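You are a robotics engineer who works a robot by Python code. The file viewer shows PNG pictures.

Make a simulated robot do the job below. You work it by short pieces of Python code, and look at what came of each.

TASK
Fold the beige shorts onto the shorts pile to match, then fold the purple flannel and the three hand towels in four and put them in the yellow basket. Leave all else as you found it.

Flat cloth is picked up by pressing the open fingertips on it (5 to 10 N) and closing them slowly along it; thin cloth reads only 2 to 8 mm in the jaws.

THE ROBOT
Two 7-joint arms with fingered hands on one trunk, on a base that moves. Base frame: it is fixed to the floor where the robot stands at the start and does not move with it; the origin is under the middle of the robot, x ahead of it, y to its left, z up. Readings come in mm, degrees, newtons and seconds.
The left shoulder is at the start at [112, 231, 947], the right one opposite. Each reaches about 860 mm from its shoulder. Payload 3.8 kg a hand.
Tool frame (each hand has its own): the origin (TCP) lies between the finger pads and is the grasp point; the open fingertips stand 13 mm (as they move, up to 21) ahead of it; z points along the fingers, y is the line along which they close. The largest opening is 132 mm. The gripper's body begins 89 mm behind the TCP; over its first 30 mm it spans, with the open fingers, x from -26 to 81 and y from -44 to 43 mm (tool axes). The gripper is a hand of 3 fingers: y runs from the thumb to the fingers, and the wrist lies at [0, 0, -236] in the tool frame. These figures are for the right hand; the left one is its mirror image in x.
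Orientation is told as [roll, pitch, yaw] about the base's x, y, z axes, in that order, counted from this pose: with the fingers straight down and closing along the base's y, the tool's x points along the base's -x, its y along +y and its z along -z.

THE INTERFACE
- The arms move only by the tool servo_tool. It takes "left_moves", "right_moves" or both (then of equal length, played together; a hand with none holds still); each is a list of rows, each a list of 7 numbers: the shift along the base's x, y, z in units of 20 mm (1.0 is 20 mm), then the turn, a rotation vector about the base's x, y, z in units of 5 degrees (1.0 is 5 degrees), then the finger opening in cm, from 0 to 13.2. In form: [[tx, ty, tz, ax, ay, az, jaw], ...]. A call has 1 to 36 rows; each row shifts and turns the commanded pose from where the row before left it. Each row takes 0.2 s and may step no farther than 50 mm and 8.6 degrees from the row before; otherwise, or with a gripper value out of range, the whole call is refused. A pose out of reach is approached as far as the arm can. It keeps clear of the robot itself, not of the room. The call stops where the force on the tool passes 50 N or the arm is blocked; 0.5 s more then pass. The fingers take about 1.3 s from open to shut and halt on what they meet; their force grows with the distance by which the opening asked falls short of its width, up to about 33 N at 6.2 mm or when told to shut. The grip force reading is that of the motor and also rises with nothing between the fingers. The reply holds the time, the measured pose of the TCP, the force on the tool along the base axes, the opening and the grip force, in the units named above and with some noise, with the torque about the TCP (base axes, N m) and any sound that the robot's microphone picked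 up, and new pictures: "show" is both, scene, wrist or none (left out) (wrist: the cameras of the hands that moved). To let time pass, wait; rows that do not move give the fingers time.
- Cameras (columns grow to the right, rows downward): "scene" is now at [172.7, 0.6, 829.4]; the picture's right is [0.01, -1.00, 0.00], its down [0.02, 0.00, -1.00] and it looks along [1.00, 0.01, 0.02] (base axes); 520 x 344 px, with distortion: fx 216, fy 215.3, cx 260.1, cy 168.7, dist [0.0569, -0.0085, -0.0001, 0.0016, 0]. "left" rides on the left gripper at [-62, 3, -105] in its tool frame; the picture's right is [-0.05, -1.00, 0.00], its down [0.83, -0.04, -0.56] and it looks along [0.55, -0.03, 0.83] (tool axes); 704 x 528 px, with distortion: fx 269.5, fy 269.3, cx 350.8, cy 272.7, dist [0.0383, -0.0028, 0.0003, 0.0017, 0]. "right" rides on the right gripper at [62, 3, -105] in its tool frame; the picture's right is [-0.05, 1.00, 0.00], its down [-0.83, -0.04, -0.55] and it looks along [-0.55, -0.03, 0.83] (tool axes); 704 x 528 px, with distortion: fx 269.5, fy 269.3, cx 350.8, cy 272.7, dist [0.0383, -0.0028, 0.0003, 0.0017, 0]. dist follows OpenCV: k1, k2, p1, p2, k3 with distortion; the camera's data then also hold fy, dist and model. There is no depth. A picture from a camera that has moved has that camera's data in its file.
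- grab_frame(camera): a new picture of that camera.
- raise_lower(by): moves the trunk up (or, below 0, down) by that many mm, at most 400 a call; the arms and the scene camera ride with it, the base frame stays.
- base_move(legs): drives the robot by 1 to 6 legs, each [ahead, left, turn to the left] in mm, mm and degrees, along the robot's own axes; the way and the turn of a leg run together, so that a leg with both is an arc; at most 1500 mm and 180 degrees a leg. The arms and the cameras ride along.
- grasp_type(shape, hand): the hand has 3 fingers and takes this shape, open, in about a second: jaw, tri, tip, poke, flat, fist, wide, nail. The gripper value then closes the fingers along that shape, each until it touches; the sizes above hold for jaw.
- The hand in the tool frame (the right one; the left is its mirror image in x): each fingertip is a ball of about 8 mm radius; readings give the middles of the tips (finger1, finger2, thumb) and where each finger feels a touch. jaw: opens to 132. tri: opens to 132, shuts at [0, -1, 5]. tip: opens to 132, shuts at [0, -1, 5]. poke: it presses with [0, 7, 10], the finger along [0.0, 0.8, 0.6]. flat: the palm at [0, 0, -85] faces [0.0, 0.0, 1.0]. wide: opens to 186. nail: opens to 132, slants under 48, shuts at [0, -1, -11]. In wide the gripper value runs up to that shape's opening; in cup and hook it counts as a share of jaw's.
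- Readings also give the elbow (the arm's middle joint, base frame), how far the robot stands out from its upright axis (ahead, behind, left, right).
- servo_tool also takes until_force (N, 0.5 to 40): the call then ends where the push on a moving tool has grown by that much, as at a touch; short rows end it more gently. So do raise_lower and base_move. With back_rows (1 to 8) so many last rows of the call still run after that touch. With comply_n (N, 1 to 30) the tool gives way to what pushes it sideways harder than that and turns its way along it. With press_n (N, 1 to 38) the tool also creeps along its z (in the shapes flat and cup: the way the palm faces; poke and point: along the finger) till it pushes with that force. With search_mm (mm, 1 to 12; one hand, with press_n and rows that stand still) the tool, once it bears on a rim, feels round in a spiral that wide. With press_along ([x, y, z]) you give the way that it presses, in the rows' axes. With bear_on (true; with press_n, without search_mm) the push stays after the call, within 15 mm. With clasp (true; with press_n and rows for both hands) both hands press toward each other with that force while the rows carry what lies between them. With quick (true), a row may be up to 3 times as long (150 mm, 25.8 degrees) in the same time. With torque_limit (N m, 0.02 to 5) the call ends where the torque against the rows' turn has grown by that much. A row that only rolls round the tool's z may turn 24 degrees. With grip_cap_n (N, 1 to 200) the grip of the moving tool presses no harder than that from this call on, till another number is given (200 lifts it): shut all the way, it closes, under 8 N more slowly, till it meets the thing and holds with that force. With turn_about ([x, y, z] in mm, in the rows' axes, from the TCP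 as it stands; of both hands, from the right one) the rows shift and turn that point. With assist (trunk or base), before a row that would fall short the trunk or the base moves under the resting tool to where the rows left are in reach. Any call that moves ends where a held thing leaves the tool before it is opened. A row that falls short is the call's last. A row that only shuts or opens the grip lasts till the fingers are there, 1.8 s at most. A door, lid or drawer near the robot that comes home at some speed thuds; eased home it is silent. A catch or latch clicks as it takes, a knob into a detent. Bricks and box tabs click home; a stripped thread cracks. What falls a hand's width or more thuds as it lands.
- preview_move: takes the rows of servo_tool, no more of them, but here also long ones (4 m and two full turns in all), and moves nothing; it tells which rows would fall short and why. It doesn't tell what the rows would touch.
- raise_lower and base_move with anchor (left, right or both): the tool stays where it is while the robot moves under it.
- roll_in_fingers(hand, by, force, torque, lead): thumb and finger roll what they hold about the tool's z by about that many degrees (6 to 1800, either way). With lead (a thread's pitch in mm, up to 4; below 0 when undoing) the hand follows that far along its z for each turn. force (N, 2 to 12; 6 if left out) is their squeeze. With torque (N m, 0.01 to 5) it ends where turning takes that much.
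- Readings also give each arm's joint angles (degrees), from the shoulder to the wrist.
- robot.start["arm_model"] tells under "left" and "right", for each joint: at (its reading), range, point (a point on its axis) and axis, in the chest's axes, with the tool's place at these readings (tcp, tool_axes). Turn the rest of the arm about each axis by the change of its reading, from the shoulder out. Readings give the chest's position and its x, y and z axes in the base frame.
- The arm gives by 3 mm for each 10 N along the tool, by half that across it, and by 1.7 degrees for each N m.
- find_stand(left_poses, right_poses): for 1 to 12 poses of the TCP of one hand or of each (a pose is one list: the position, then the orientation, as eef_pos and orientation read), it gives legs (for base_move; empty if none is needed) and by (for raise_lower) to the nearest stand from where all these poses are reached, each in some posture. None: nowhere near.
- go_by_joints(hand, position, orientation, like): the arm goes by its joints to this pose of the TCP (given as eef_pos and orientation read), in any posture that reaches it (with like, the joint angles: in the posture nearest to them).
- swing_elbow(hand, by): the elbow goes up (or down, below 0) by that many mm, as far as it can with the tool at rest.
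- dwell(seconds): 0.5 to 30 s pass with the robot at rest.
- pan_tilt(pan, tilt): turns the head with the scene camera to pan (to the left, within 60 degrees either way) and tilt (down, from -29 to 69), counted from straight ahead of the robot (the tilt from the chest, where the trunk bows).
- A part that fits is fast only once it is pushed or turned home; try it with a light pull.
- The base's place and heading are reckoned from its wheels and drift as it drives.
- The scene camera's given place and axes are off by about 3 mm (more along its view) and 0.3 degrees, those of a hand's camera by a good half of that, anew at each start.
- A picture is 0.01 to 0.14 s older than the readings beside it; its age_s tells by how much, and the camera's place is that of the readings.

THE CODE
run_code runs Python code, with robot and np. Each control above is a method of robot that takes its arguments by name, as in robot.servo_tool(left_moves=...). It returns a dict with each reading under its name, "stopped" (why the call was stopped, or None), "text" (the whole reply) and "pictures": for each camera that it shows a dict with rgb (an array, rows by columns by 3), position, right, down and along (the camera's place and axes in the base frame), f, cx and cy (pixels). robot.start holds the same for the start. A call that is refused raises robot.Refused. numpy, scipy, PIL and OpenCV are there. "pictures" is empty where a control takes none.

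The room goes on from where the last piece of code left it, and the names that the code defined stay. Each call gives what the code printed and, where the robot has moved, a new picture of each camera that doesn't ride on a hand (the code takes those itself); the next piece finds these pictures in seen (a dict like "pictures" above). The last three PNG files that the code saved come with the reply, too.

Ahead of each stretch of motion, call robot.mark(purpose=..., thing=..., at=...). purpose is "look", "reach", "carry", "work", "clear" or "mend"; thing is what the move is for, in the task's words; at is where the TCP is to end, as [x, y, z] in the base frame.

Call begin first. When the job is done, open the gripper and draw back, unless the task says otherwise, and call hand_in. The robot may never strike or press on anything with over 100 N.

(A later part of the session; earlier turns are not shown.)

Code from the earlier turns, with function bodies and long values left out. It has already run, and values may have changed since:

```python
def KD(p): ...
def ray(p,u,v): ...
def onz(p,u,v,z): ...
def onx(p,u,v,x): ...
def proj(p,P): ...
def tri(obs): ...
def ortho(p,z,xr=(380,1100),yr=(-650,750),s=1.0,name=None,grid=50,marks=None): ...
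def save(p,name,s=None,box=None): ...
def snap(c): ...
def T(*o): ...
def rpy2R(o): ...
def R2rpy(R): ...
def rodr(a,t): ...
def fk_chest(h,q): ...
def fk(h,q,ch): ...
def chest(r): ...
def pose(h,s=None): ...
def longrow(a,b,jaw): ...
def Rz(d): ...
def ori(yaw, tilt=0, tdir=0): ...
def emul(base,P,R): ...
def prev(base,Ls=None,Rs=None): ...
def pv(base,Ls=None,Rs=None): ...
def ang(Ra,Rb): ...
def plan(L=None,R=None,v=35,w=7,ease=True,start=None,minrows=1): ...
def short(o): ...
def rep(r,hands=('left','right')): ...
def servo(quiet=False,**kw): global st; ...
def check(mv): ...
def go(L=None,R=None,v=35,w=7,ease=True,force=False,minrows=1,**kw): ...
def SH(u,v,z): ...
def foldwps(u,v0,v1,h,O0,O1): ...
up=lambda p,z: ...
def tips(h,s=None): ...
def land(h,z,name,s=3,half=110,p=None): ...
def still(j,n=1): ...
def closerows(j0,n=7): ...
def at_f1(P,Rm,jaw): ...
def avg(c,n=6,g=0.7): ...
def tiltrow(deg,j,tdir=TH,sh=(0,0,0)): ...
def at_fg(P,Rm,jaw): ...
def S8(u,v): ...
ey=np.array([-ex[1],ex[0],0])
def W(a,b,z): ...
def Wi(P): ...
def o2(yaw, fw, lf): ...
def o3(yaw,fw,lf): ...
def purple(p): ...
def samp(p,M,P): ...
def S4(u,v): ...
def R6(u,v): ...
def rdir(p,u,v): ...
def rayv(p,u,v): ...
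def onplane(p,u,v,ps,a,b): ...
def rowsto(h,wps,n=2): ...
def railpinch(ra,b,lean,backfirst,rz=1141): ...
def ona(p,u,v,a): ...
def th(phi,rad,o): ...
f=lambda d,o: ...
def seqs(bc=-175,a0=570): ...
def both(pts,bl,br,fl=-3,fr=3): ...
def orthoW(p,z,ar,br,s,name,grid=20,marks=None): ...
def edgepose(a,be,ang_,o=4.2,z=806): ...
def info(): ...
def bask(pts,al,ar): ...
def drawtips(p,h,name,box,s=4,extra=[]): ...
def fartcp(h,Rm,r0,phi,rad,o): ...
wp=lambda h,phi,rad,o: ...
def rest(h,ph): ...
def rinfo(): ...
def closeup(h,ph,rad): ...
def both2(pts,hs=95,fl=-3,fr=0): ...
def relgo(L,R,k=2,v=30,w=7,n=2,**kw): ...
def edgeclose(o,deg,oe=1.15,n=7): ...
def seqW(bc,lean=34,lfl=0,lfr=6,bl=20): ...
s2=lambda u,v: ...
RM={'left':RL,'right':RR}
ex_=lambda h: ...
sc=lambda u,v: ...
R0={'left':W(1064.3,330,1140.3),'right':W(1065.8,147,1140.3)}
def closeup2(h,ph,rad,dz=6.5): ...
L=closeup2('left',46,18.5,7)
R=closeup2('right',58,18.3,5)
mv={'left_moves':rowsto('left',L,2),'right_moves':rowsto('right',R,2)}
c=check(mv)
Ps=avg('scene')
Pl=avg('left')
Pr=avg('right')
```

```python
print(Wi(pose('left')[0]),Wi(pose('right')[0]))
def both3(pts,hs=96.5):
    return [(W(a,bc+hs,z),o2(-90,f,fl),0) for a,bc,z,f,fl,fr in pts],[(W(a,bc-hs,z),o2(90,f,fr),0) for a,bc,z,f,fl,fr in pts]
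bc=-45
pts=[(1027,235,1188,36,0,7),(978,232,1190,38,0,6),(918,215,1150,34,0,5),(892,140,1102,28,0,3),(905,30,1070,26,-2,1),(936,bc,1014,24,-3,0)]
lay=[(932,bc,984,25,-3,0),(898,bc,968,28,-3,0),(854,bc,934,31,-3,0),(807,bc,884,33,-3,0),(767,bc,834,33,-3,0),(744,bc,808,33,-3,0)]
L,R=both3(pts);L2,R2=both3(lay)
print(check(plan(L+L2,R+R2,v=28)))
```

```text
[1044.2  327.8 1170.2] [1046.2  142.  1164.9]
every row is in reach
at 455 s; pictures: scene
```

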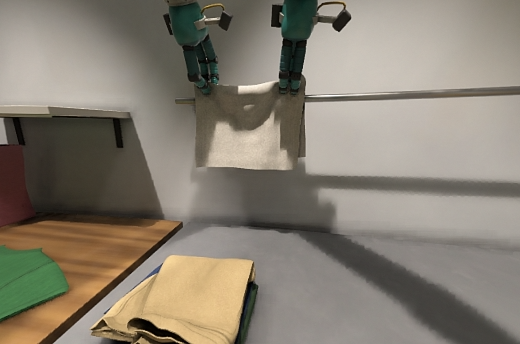

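```python
robot.mark(purpose='carry',thing='white hand towel',at=[float(x) for x in L[-1][0]])
go(L,R,v=26,grip_cap_n=13)
st=robot.pan_tilt(pan=-14,tilt=30)
Ps=avg('scene');Pl=avg('left');Pr=avg('right')
save(Ps,'s.png',4,(110,20,410,290));save(Pl,'l.png',2);save(Pr,'r.png',2)
```

```text
t 459.2 stopped: None
  left [932.1, 111.9, 1013.7] [23.9, -3.2, -87.1] F [-0.1, 0.5, -0.2] open 7.3 grip 12.9 q [103, 26, -77, 75, -104, 78, -109]
  right [944.0, -80.3, 1013.9] [-24.3, 0.3, 93.5] F [-0.4, 0.3, -0.6] open 6.2 grip 13.1 q [93, 68, -76, 98, 79, -72, -125]
  > left joints allow a turn about the tool's z of: [60.0, -310.0]
  > right joints allow a turn about the tool's z of: [300.0, -40.0]
at 461 s; pictures: scene, s.png, l.png, r.png
```

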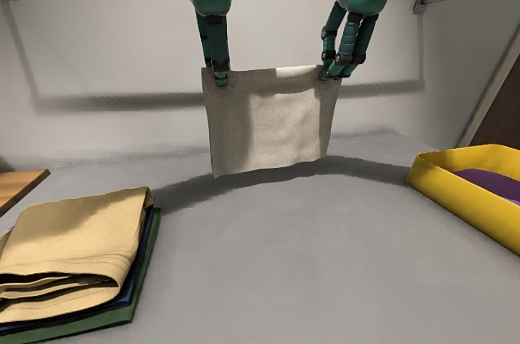

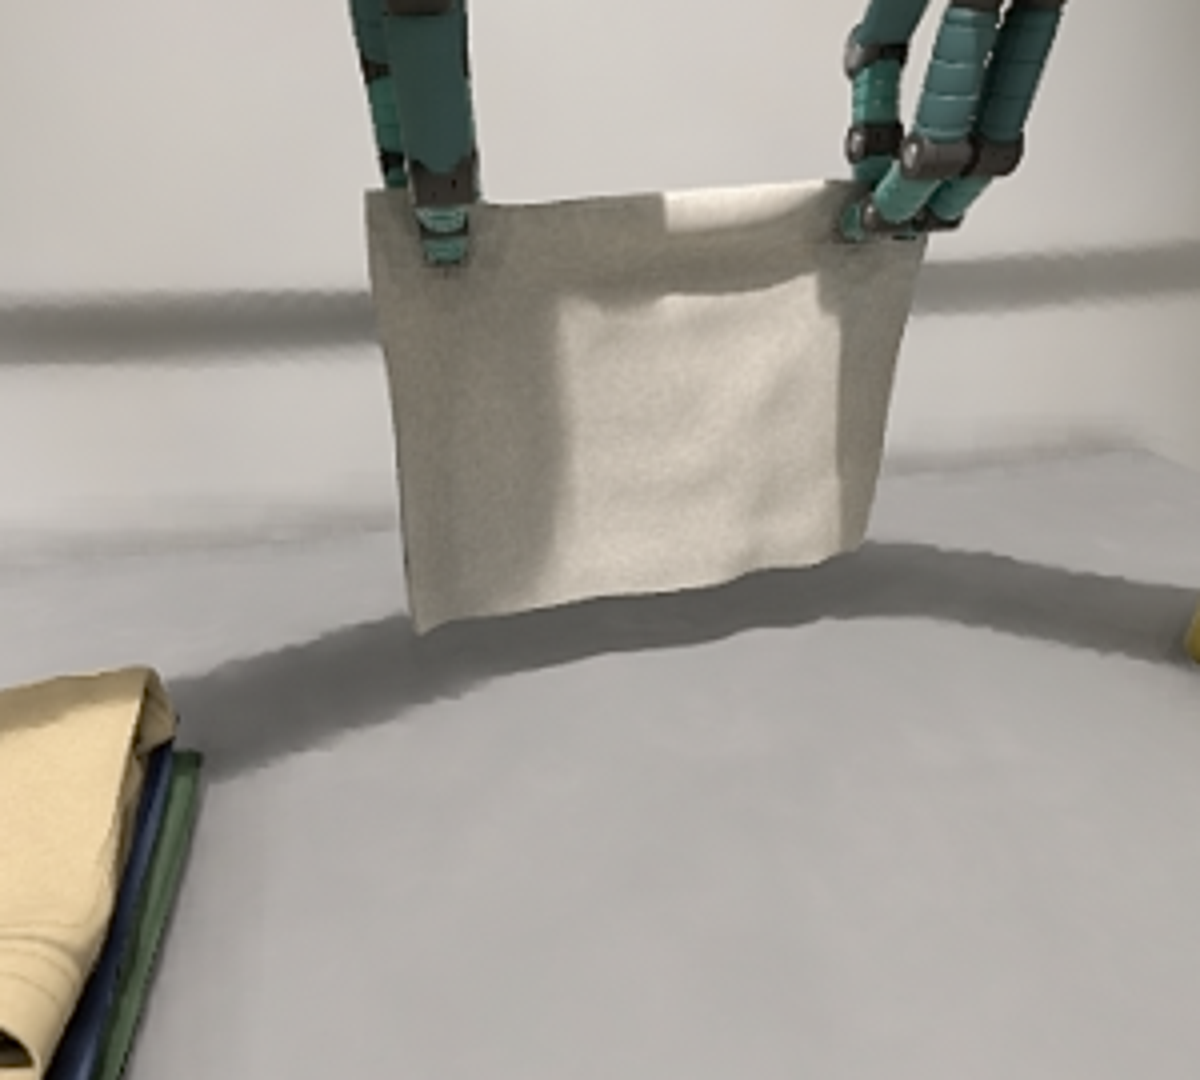

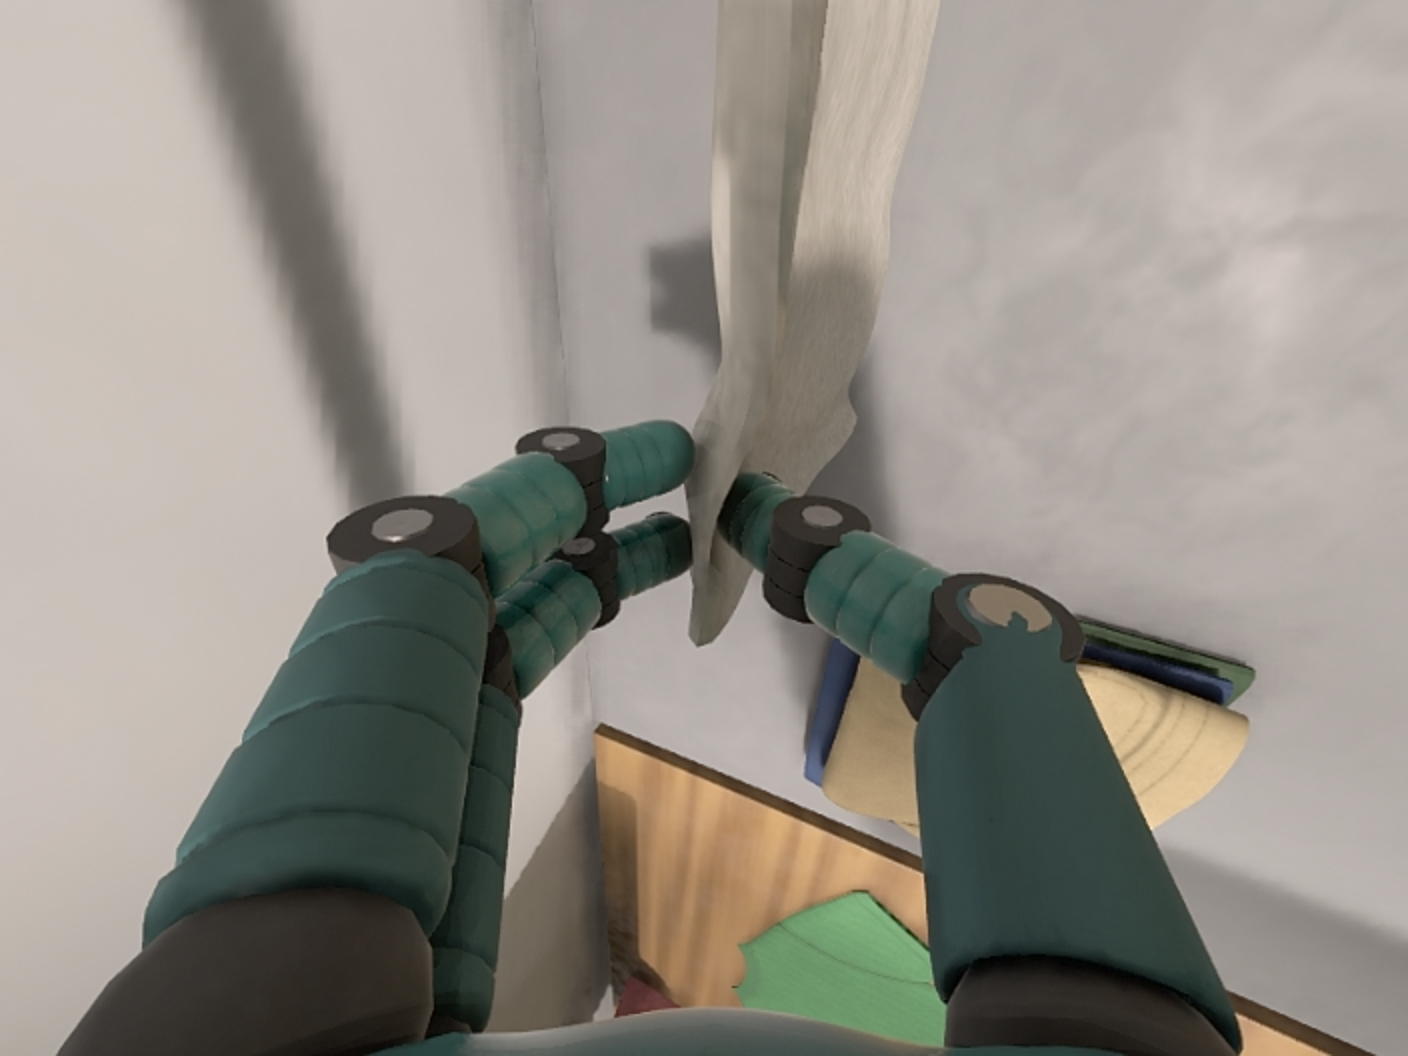

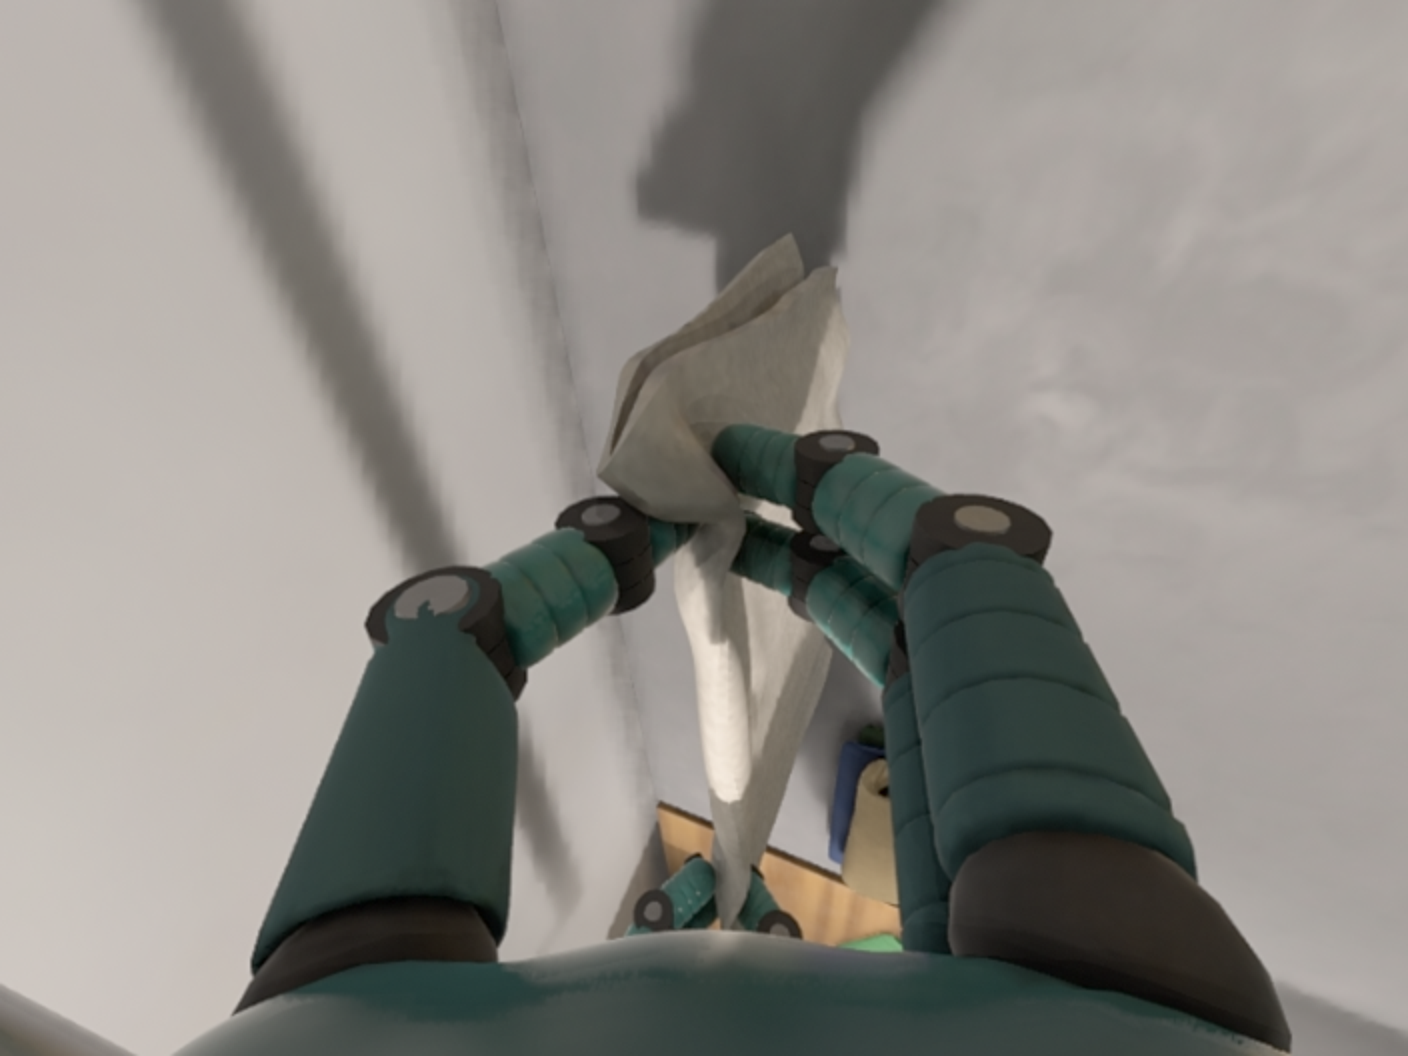

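```python
sc=lambda u,v:(110+u/4,20+v/4)
X,e=tri([(Ps,*sc(862,547)),(Pr,837/2,267/2)]);print('front right',Wi(X),e)
X,e=tri([(Ps,*sc(420,636)),(Pl,(857-7)/2,420/2)]);print('front left',Wi(X),e)
for a in (955,962,968): print('back right',ona(Pr,793/2,234/2,a))
for u,v in [(420,636),(520,612),(640,594),(760,572),(862,547)]: print(u,v,ona(Ps,*sc(u,v),940))
```

```text
front right [ 948.1 -169.7  835.2] [1.2 3.3]
front left [933.6  79.3 819.9] [0.5 1.1]
back right [ 955.  -185.1  889.6]
back right [ 962.  -183.3  865.6]
back right [ 968.  -181.7  845. ]
420 636 [940.   78.4 815.5]
520 612 [940.   25.9 822.8]
640 594 [940.  -39.5 825. ]
760 572 [ 940. -108.  830.]
862 547 [ 940.  -167.6  838.4]
at 461 s; pictures: none, as the robot has not moved
```

```python
lay=[(932,bc,980,25,-3,0),(898,bc,963,28,-3,0),(854,bc,931,31,-3,0),(807,bc,882,33,-3,0),(767,bc,833,33,-3,0),(744,bc,808,33,-3,0)]
L2,R2=both3(lay)
robot.mark(purpose='work',thing='white hand towel',at=[float(x) for x in L2[-1][0]])
go(L2,R2,v=22)
Ps=avg('scene');Pl=avg('left');Pr=avg('right')
save(Ps,'s.png',2.6);save(Pl,'l.png',2);save(Pr,'r.png',2)
```

```text
t 464.8 stopped: None
  left [739.4, 100.7, 806.7] [33.1, -2.7, -86.9] F [0.2, -1.8, -0.1] open 7.2 grip 13.0 q [86, 20, -97, 111, -143, 84, -60]
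  right [750.8, -93.5, 808.8] [-32.8, -0.1, 93.9] F [0.3, -0.5, 0.1] open 6.2 grip 13.2 q [61, 72, -88, 136, 21, -69, -82]
  > left joints allow a turn about the tool's z of: [190.0, -260.0]
  > right joints allow a turn about the tool's z of: [350.0, -130.0]
at 465 s; pictures: scene, s.png, l.png, r.png
```

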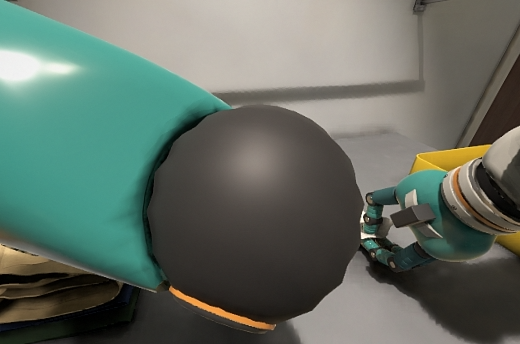

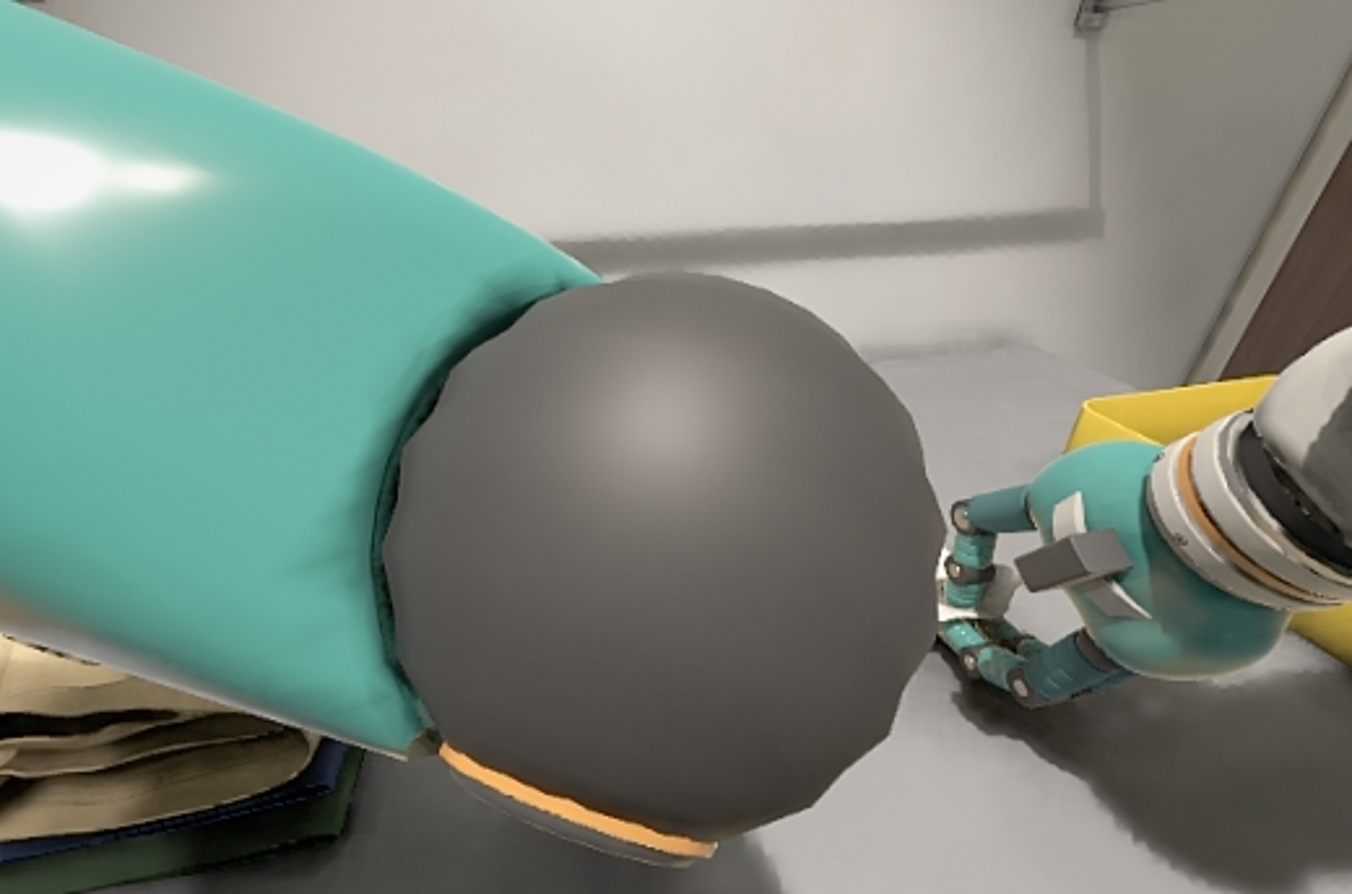

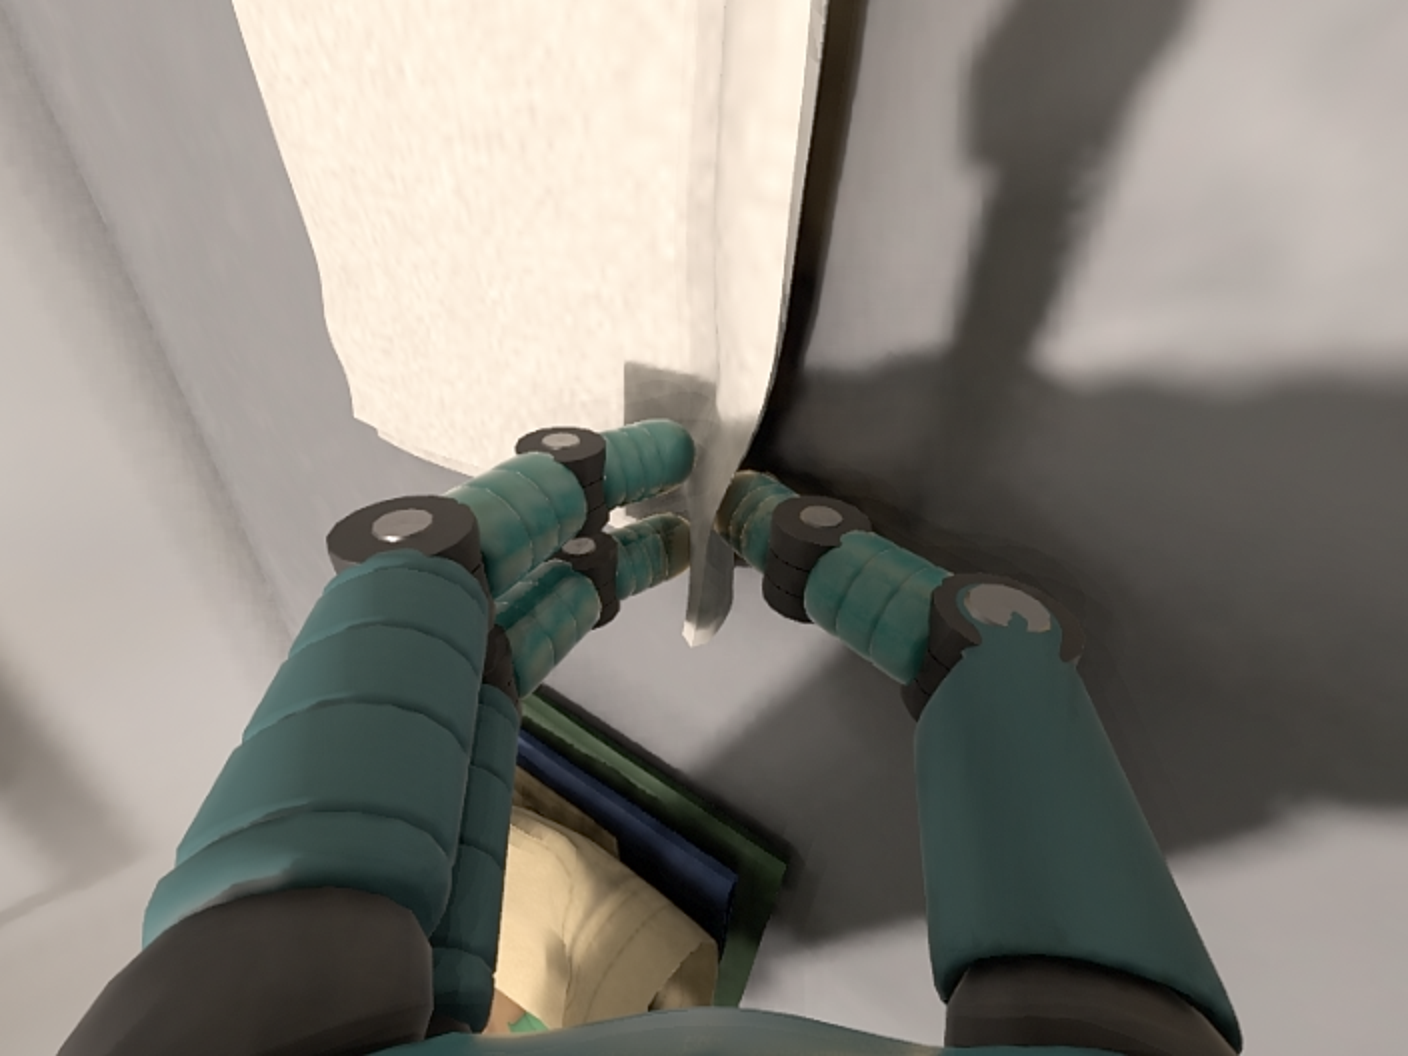

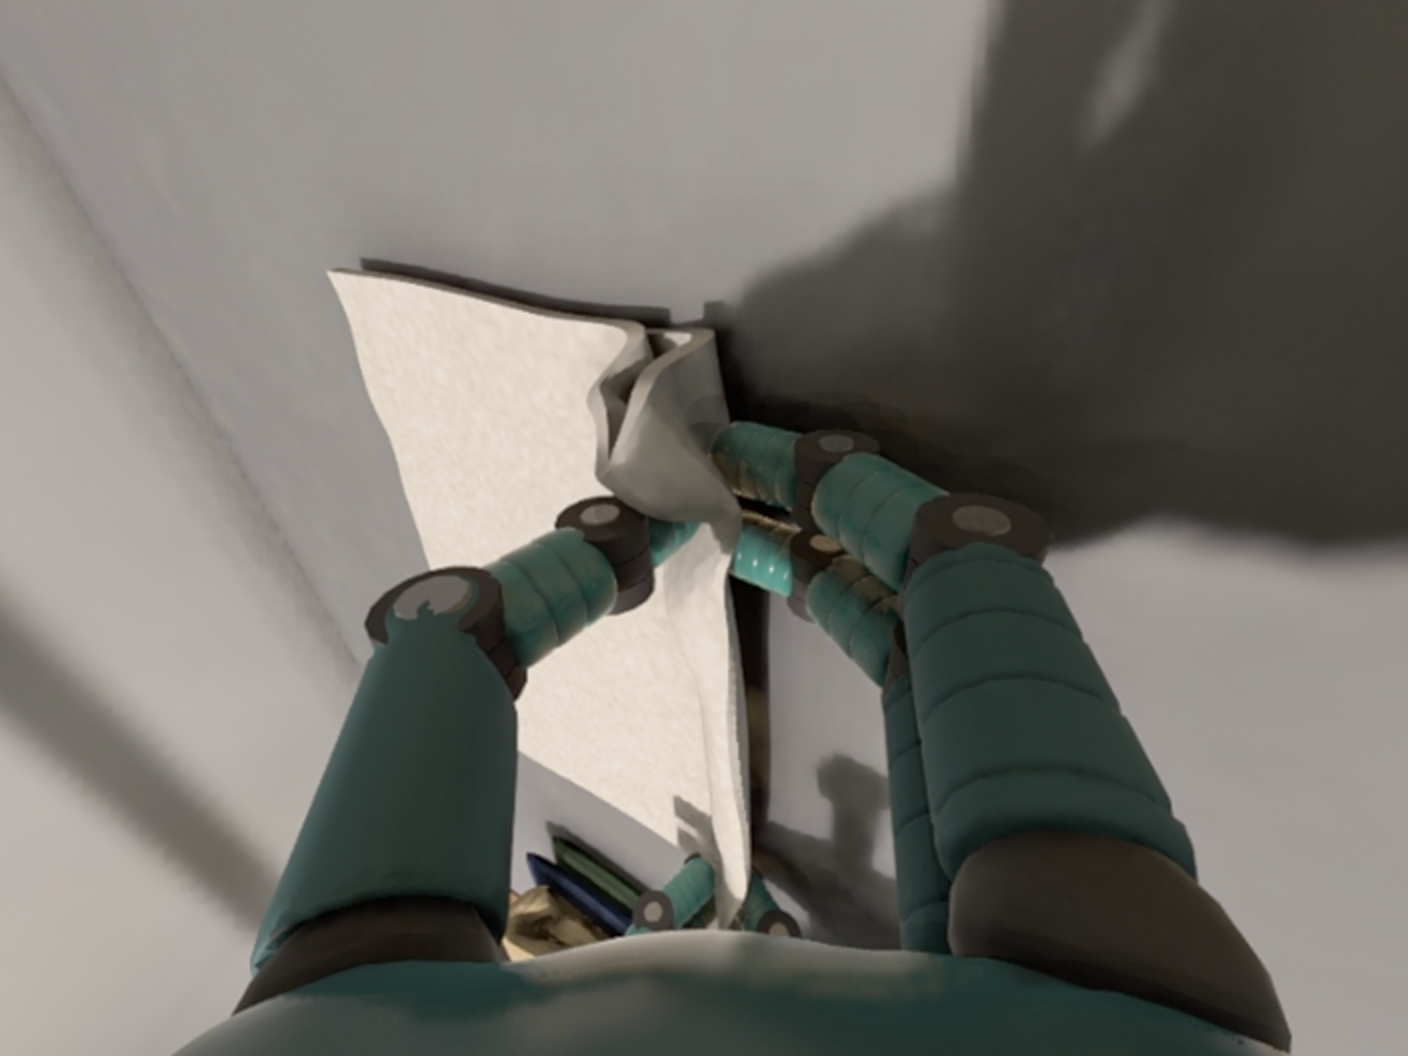

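```python
print('R hem corner',Wi(onz(Pr,329/2,271/2,788)),'R fold end',Wi(onz(Pr,712/2,330/2,790)))
c1=Wi(onz(Pl,(377-7)/2,432/2,788));c2=Wi(onz(Pl,(354-7)/2,416/2,785));print('L hem corners',c1,c2)
pl,pr=Wi(pose('left')[0]),Wi(pose('right')[0]);print(pl,pr)
RLc,RRc=o2(-90,33,-3),o2(90,33,0);eb=c1[1]-12
L=[(W(743,pl[1],812),RLc,2.6),(W(723,pl[1],818),RLc,4.0),(W(733,pl[1]+4,865),o2(-78,26,-3),4.0),(W(835,eb,890),o2(-38,12,-4),3.6),(W(895,eb,862),o2(0,0,-5),3.6)]
R=[(W(742,pr[1],812),RRc,2.6),(W(718,pr[1],818),RRc,4.0),(W(718,pr[1]+8,865),o2(80,26,0),4.0),(W(733,-50,890),o2(42,14,-2),3.6),(W(753,eb,862),o2(0,0,-5),3.6)]
robot.mark(purpose='reach',thing='white hand towel',at=[float(x) for x in L[-1][0]])
relgo(L,R)
Ps=avg('scene');Pl=avg('left',6,1);Pr=avg('right',6,1)
save(Ps,'s.png',2.6)
orthoW(Pl,787,(690,980),(-200,150),3,'l.png');orthoW(Pr,787,(690,980),(-200,150),3,'r.png')
```

```text
R hem corner [ 910.3 -181.7  788. ] R fold end [ 752.5 -175.8  790. ]
L hem corners [918.4  82.1 788. ] [940.2  81.2 785. ]
[744.4  52.8 806.7] [ 743.2 -141.8  808.8]
t 469.9 stopped: None
  left [888.9, 127.7, 862.0] [-5.0, -0.2, 3.8] F [0.3, 0.4, 0.0] open 34.9 grip 0.1 q [84, 17, -65, 57, -103, 84, -36]
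  right [746.4, 118.8, 862.0] [-4.9, -0.2, 3.6] F [-0.5, 0.1, 0.2] open 35.3 grip 0.1 q [78, 30, -70, 100, 74, -96, -6]
  > left joints allow a turn about the tool's z of: [130.0, -210.0]
  > right joints allow a turn about the tool's z of: [180.0, -170.0]
at 470 s; pictures: scene, s.png, l.png, r.png
```

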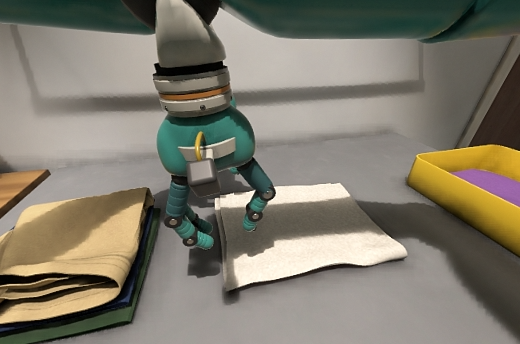

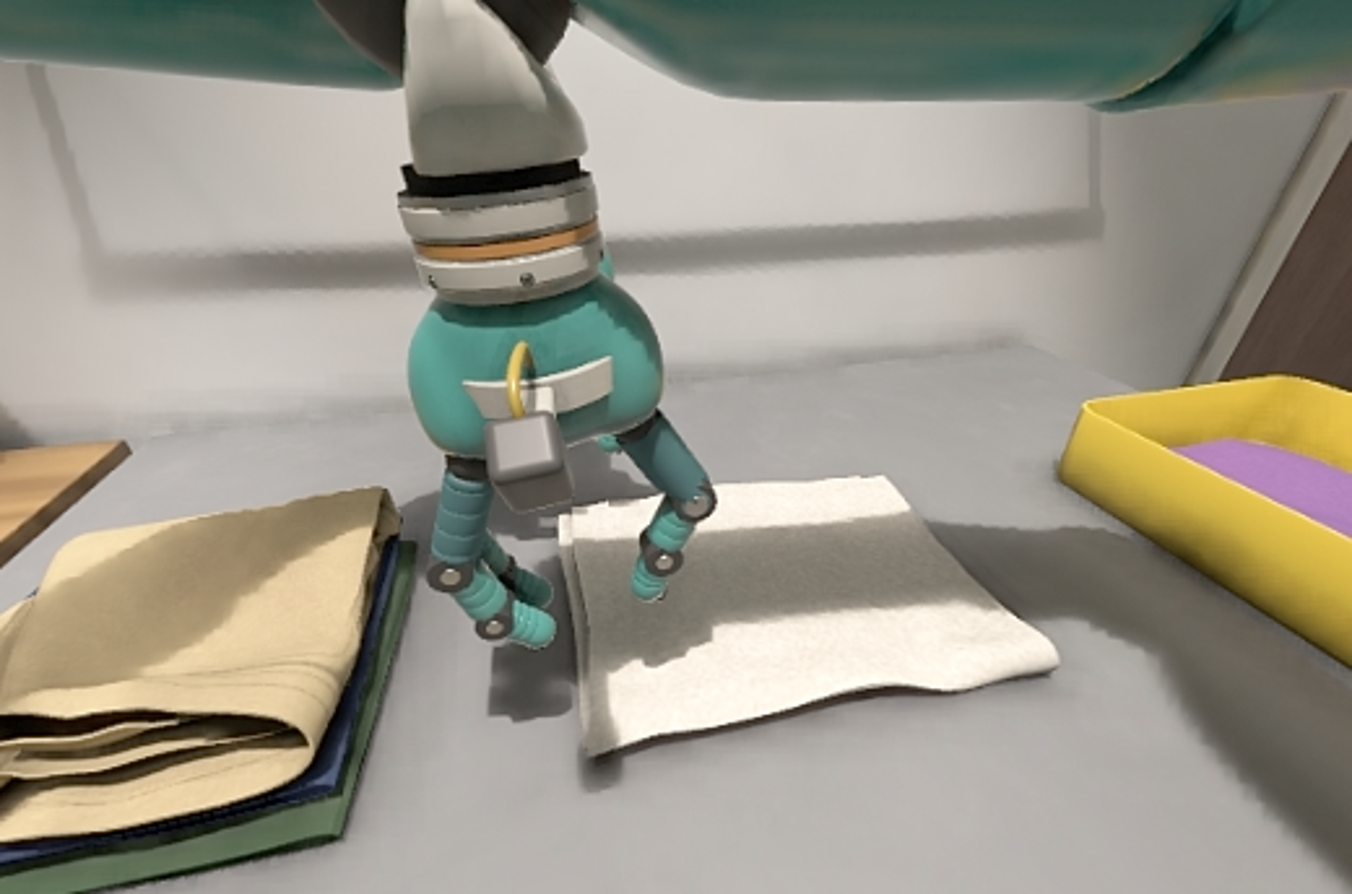

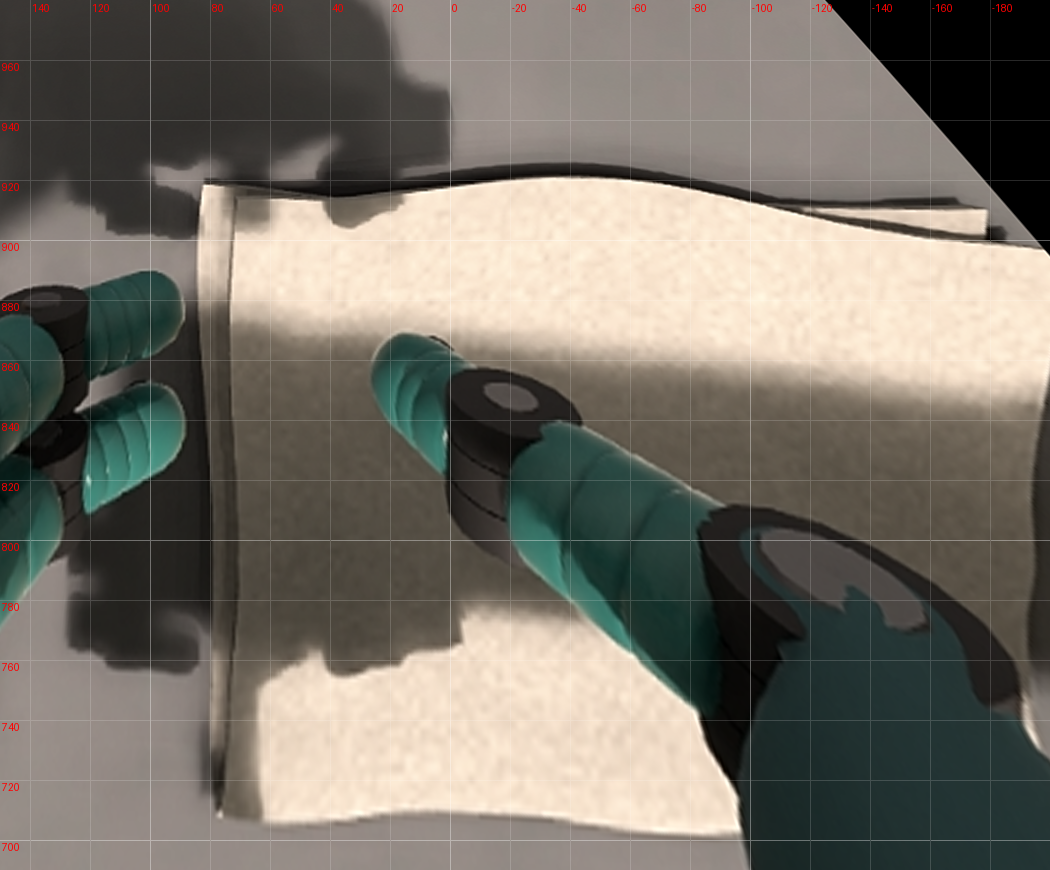

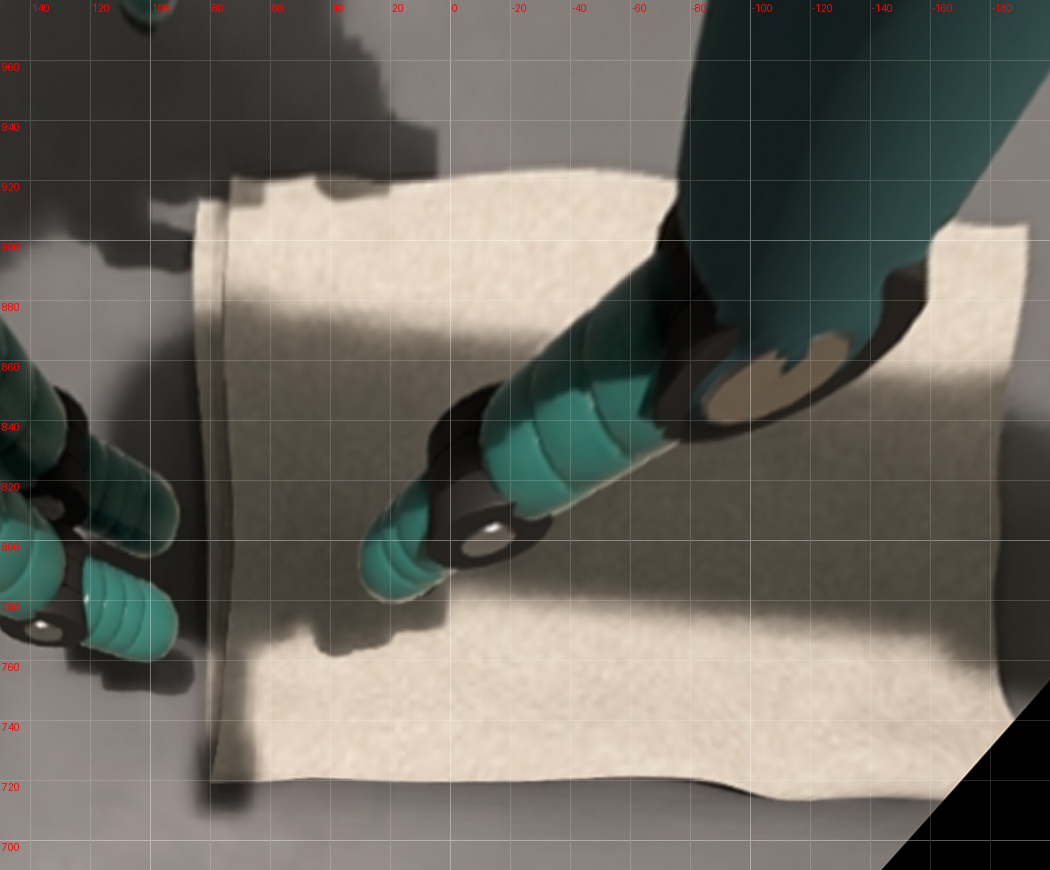

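```python
L=[edgepose(892,84.5,0,3.9,z=803)];R=[edgepose(748,81,0,3.9,z=803)]
robot.mark(purpose='reach',thing='white hand towel',at=[float(x) for x in L[-1][0]-[0,0,8]])
go(L,R,v=20)
servo(left_moves=still(3.9,6),right_moves=still(3.9,6),press_n=9,press_along=[0,0,-1],bear_on=True)
info()
Pl=avg('left',6,1);Pr=avg('right',6,1);save(Pl,'l.png',3,(150,100,550,430));save(Pr,'r.png',3,(150,100,550,430))
```

```text
t 471.3 stopped: None
  left [885.7, 123.5, 802.3] [-5.0, -0.1, 3.7] F [-0.3, -0.2, 0.0] open 36.6 grip 0.1 q [80, 14, -68, 52, -105, 78, -38]
  right [743.5, 111.3, 801.3] [-4.9, -0.2, 3.6] F [-0.4, 0.6, 0.6] open 36.9 grip 0.0 q [73, 29, -74, 98, 68, -91, -7]
  > left joints allow a turn about the tool's z of: [130.0, -220.0]
  > right joints allow a turn about the tool's z of: [190.0, -170.0]
t 472.9 stopped: None
  left [885.7, 124.2, 796.8] [-5.0, -0.2, 3.7] F [-0.5, 1.5, 10.7] open 39.4 grip 0.0 q [80, 13, -68, 50, -105, 78, -39]
  right [742.5, 111.6, 796.3] [-4.9, -0.3, 3.6] F [1.3, 0.1, 8.3] open 39.3 grip 0.1 q [72, 29, -74, 97, 67, -90, -8]
  > left_touch: [[-10.2, 25.2, 13.9], [14.0, 25.9, 13.9], -]
  > right_touch: [[12.5, 26.2, 13.4], [-10.3, 26.4, 13.2], -]
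  > left joints allow a turn about the tool's z of: [130.0, -220.0]
  > right joints allow a turn about the tool's z of: [200.0, -170.0]
left F [-0.5  1.5 10.7] M [ 0.1  0.  -0.1] cop b 4.7 cop a -0.6 [[903.8, 93.6, 790.3], [880.4, 93.2, 790.2], [891.6, 38.9, 794.9]]
right F [1.3 0.1 8.3] M [-0.  0. -0.] cop b -1.0 cop a -3.7 [[735.6, 89.8, 788.8], [760.4, 90.2, 789.5], [748.2, 34.0, 794.5]]
['left_still pressing with: 9', 'left_touch: [[-10.2, 25.2, 13.9], [14.0, 25.9, 13.9], -]', 'right_still pressing with: 9', 'right_touch: [[12.5, 26.2, 13.4], [-10.3, 26.4, 13.2], -]']
at 473 s; pictures: scene, l.png, r.png
```

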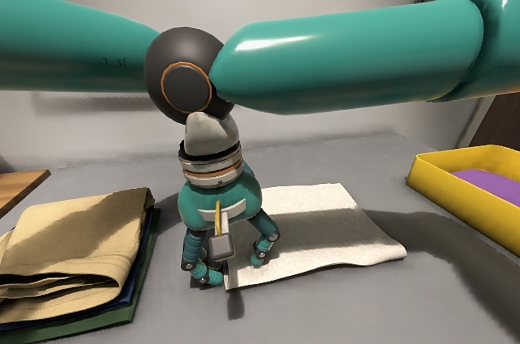

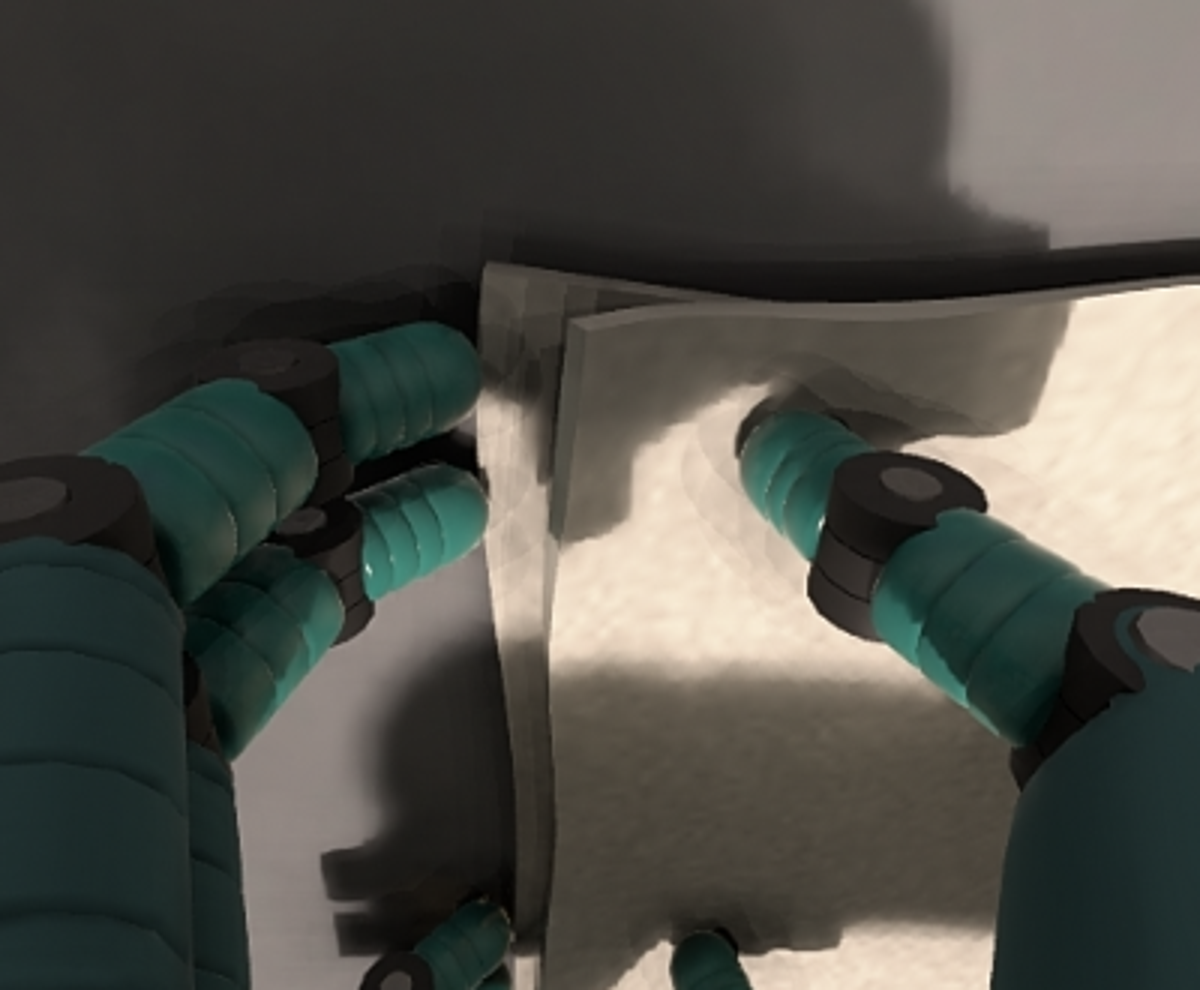

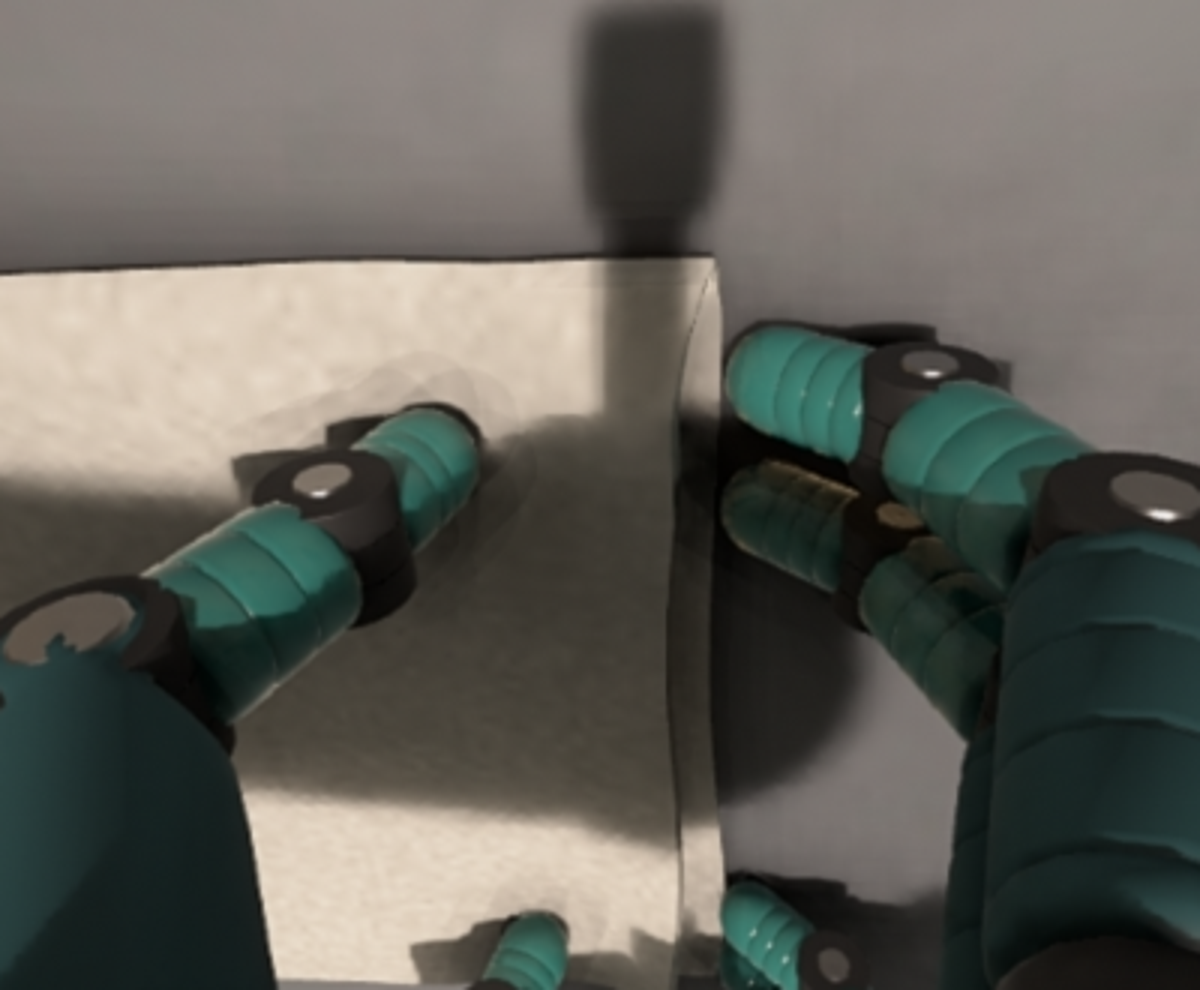

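```python
robot.mark(purpose='work',thing='white hand towel',at=[float(x) for x in pose('left')[0]-16*ey])
servo(left_moves=edgeclose(3.9,-0.3,0.6),right_moves=edgeclose(3.9,-0.35,0.6),press_n=9,press_along=[0,0,-1],grip_cap_n=13)
info()
Pl=avg('left',6,0.8);Pr=avg('right',6,0.8);save(Pl,'l.png',6,(250,130,470,310));save(Pr,'r.png',6,(250,150,470,330))
```

```text
t 475.2 stopped: None
  left [887.5, 108.1, 794.2] [-7.5, -0.3, 3.6] F [-0.7, 2.2, 10.2] open 15.6 grip 13.2 q [80, 11, -68, 48, -105, 76, -40]
  right [743.8, 97.8, 793.0] [-7.3, -0.3, 3.9] F [1.4, 2.9, 9.4] open 15.7 grip 13.3 q [72, 30, -75, 98, 67, -92, -8]
  > right_touch: [[14.6, 10.5, 13.5], -, -]
  > left joints allow a turn about the tool's z of: [130.0, -220.0]
  > right joints allow a turn about the tool's z of: [190.0, -170.0]
left F [-0.7  2.2 10.2] M [-0.  0.  0.] cop b -3.9 cop a -1.2 [[904.0, 63.5, 788.7], [881.0, 62.5, 788.7], [892.3, 39.3, 794.3]]
right F [1.4 2.9 9.4] M [-0.1 -0.   0. ] cop b -7.5 cop a 0.6 [[737.0, 60.7, 788.7], [760.7, 60.4, 787.9], [748.9, 39.2, 793.5]]
['right_touch: [[14.6, 10.5, 13.5], -, -]']
at 475 s; pictures: scene, l.png, r.png
```

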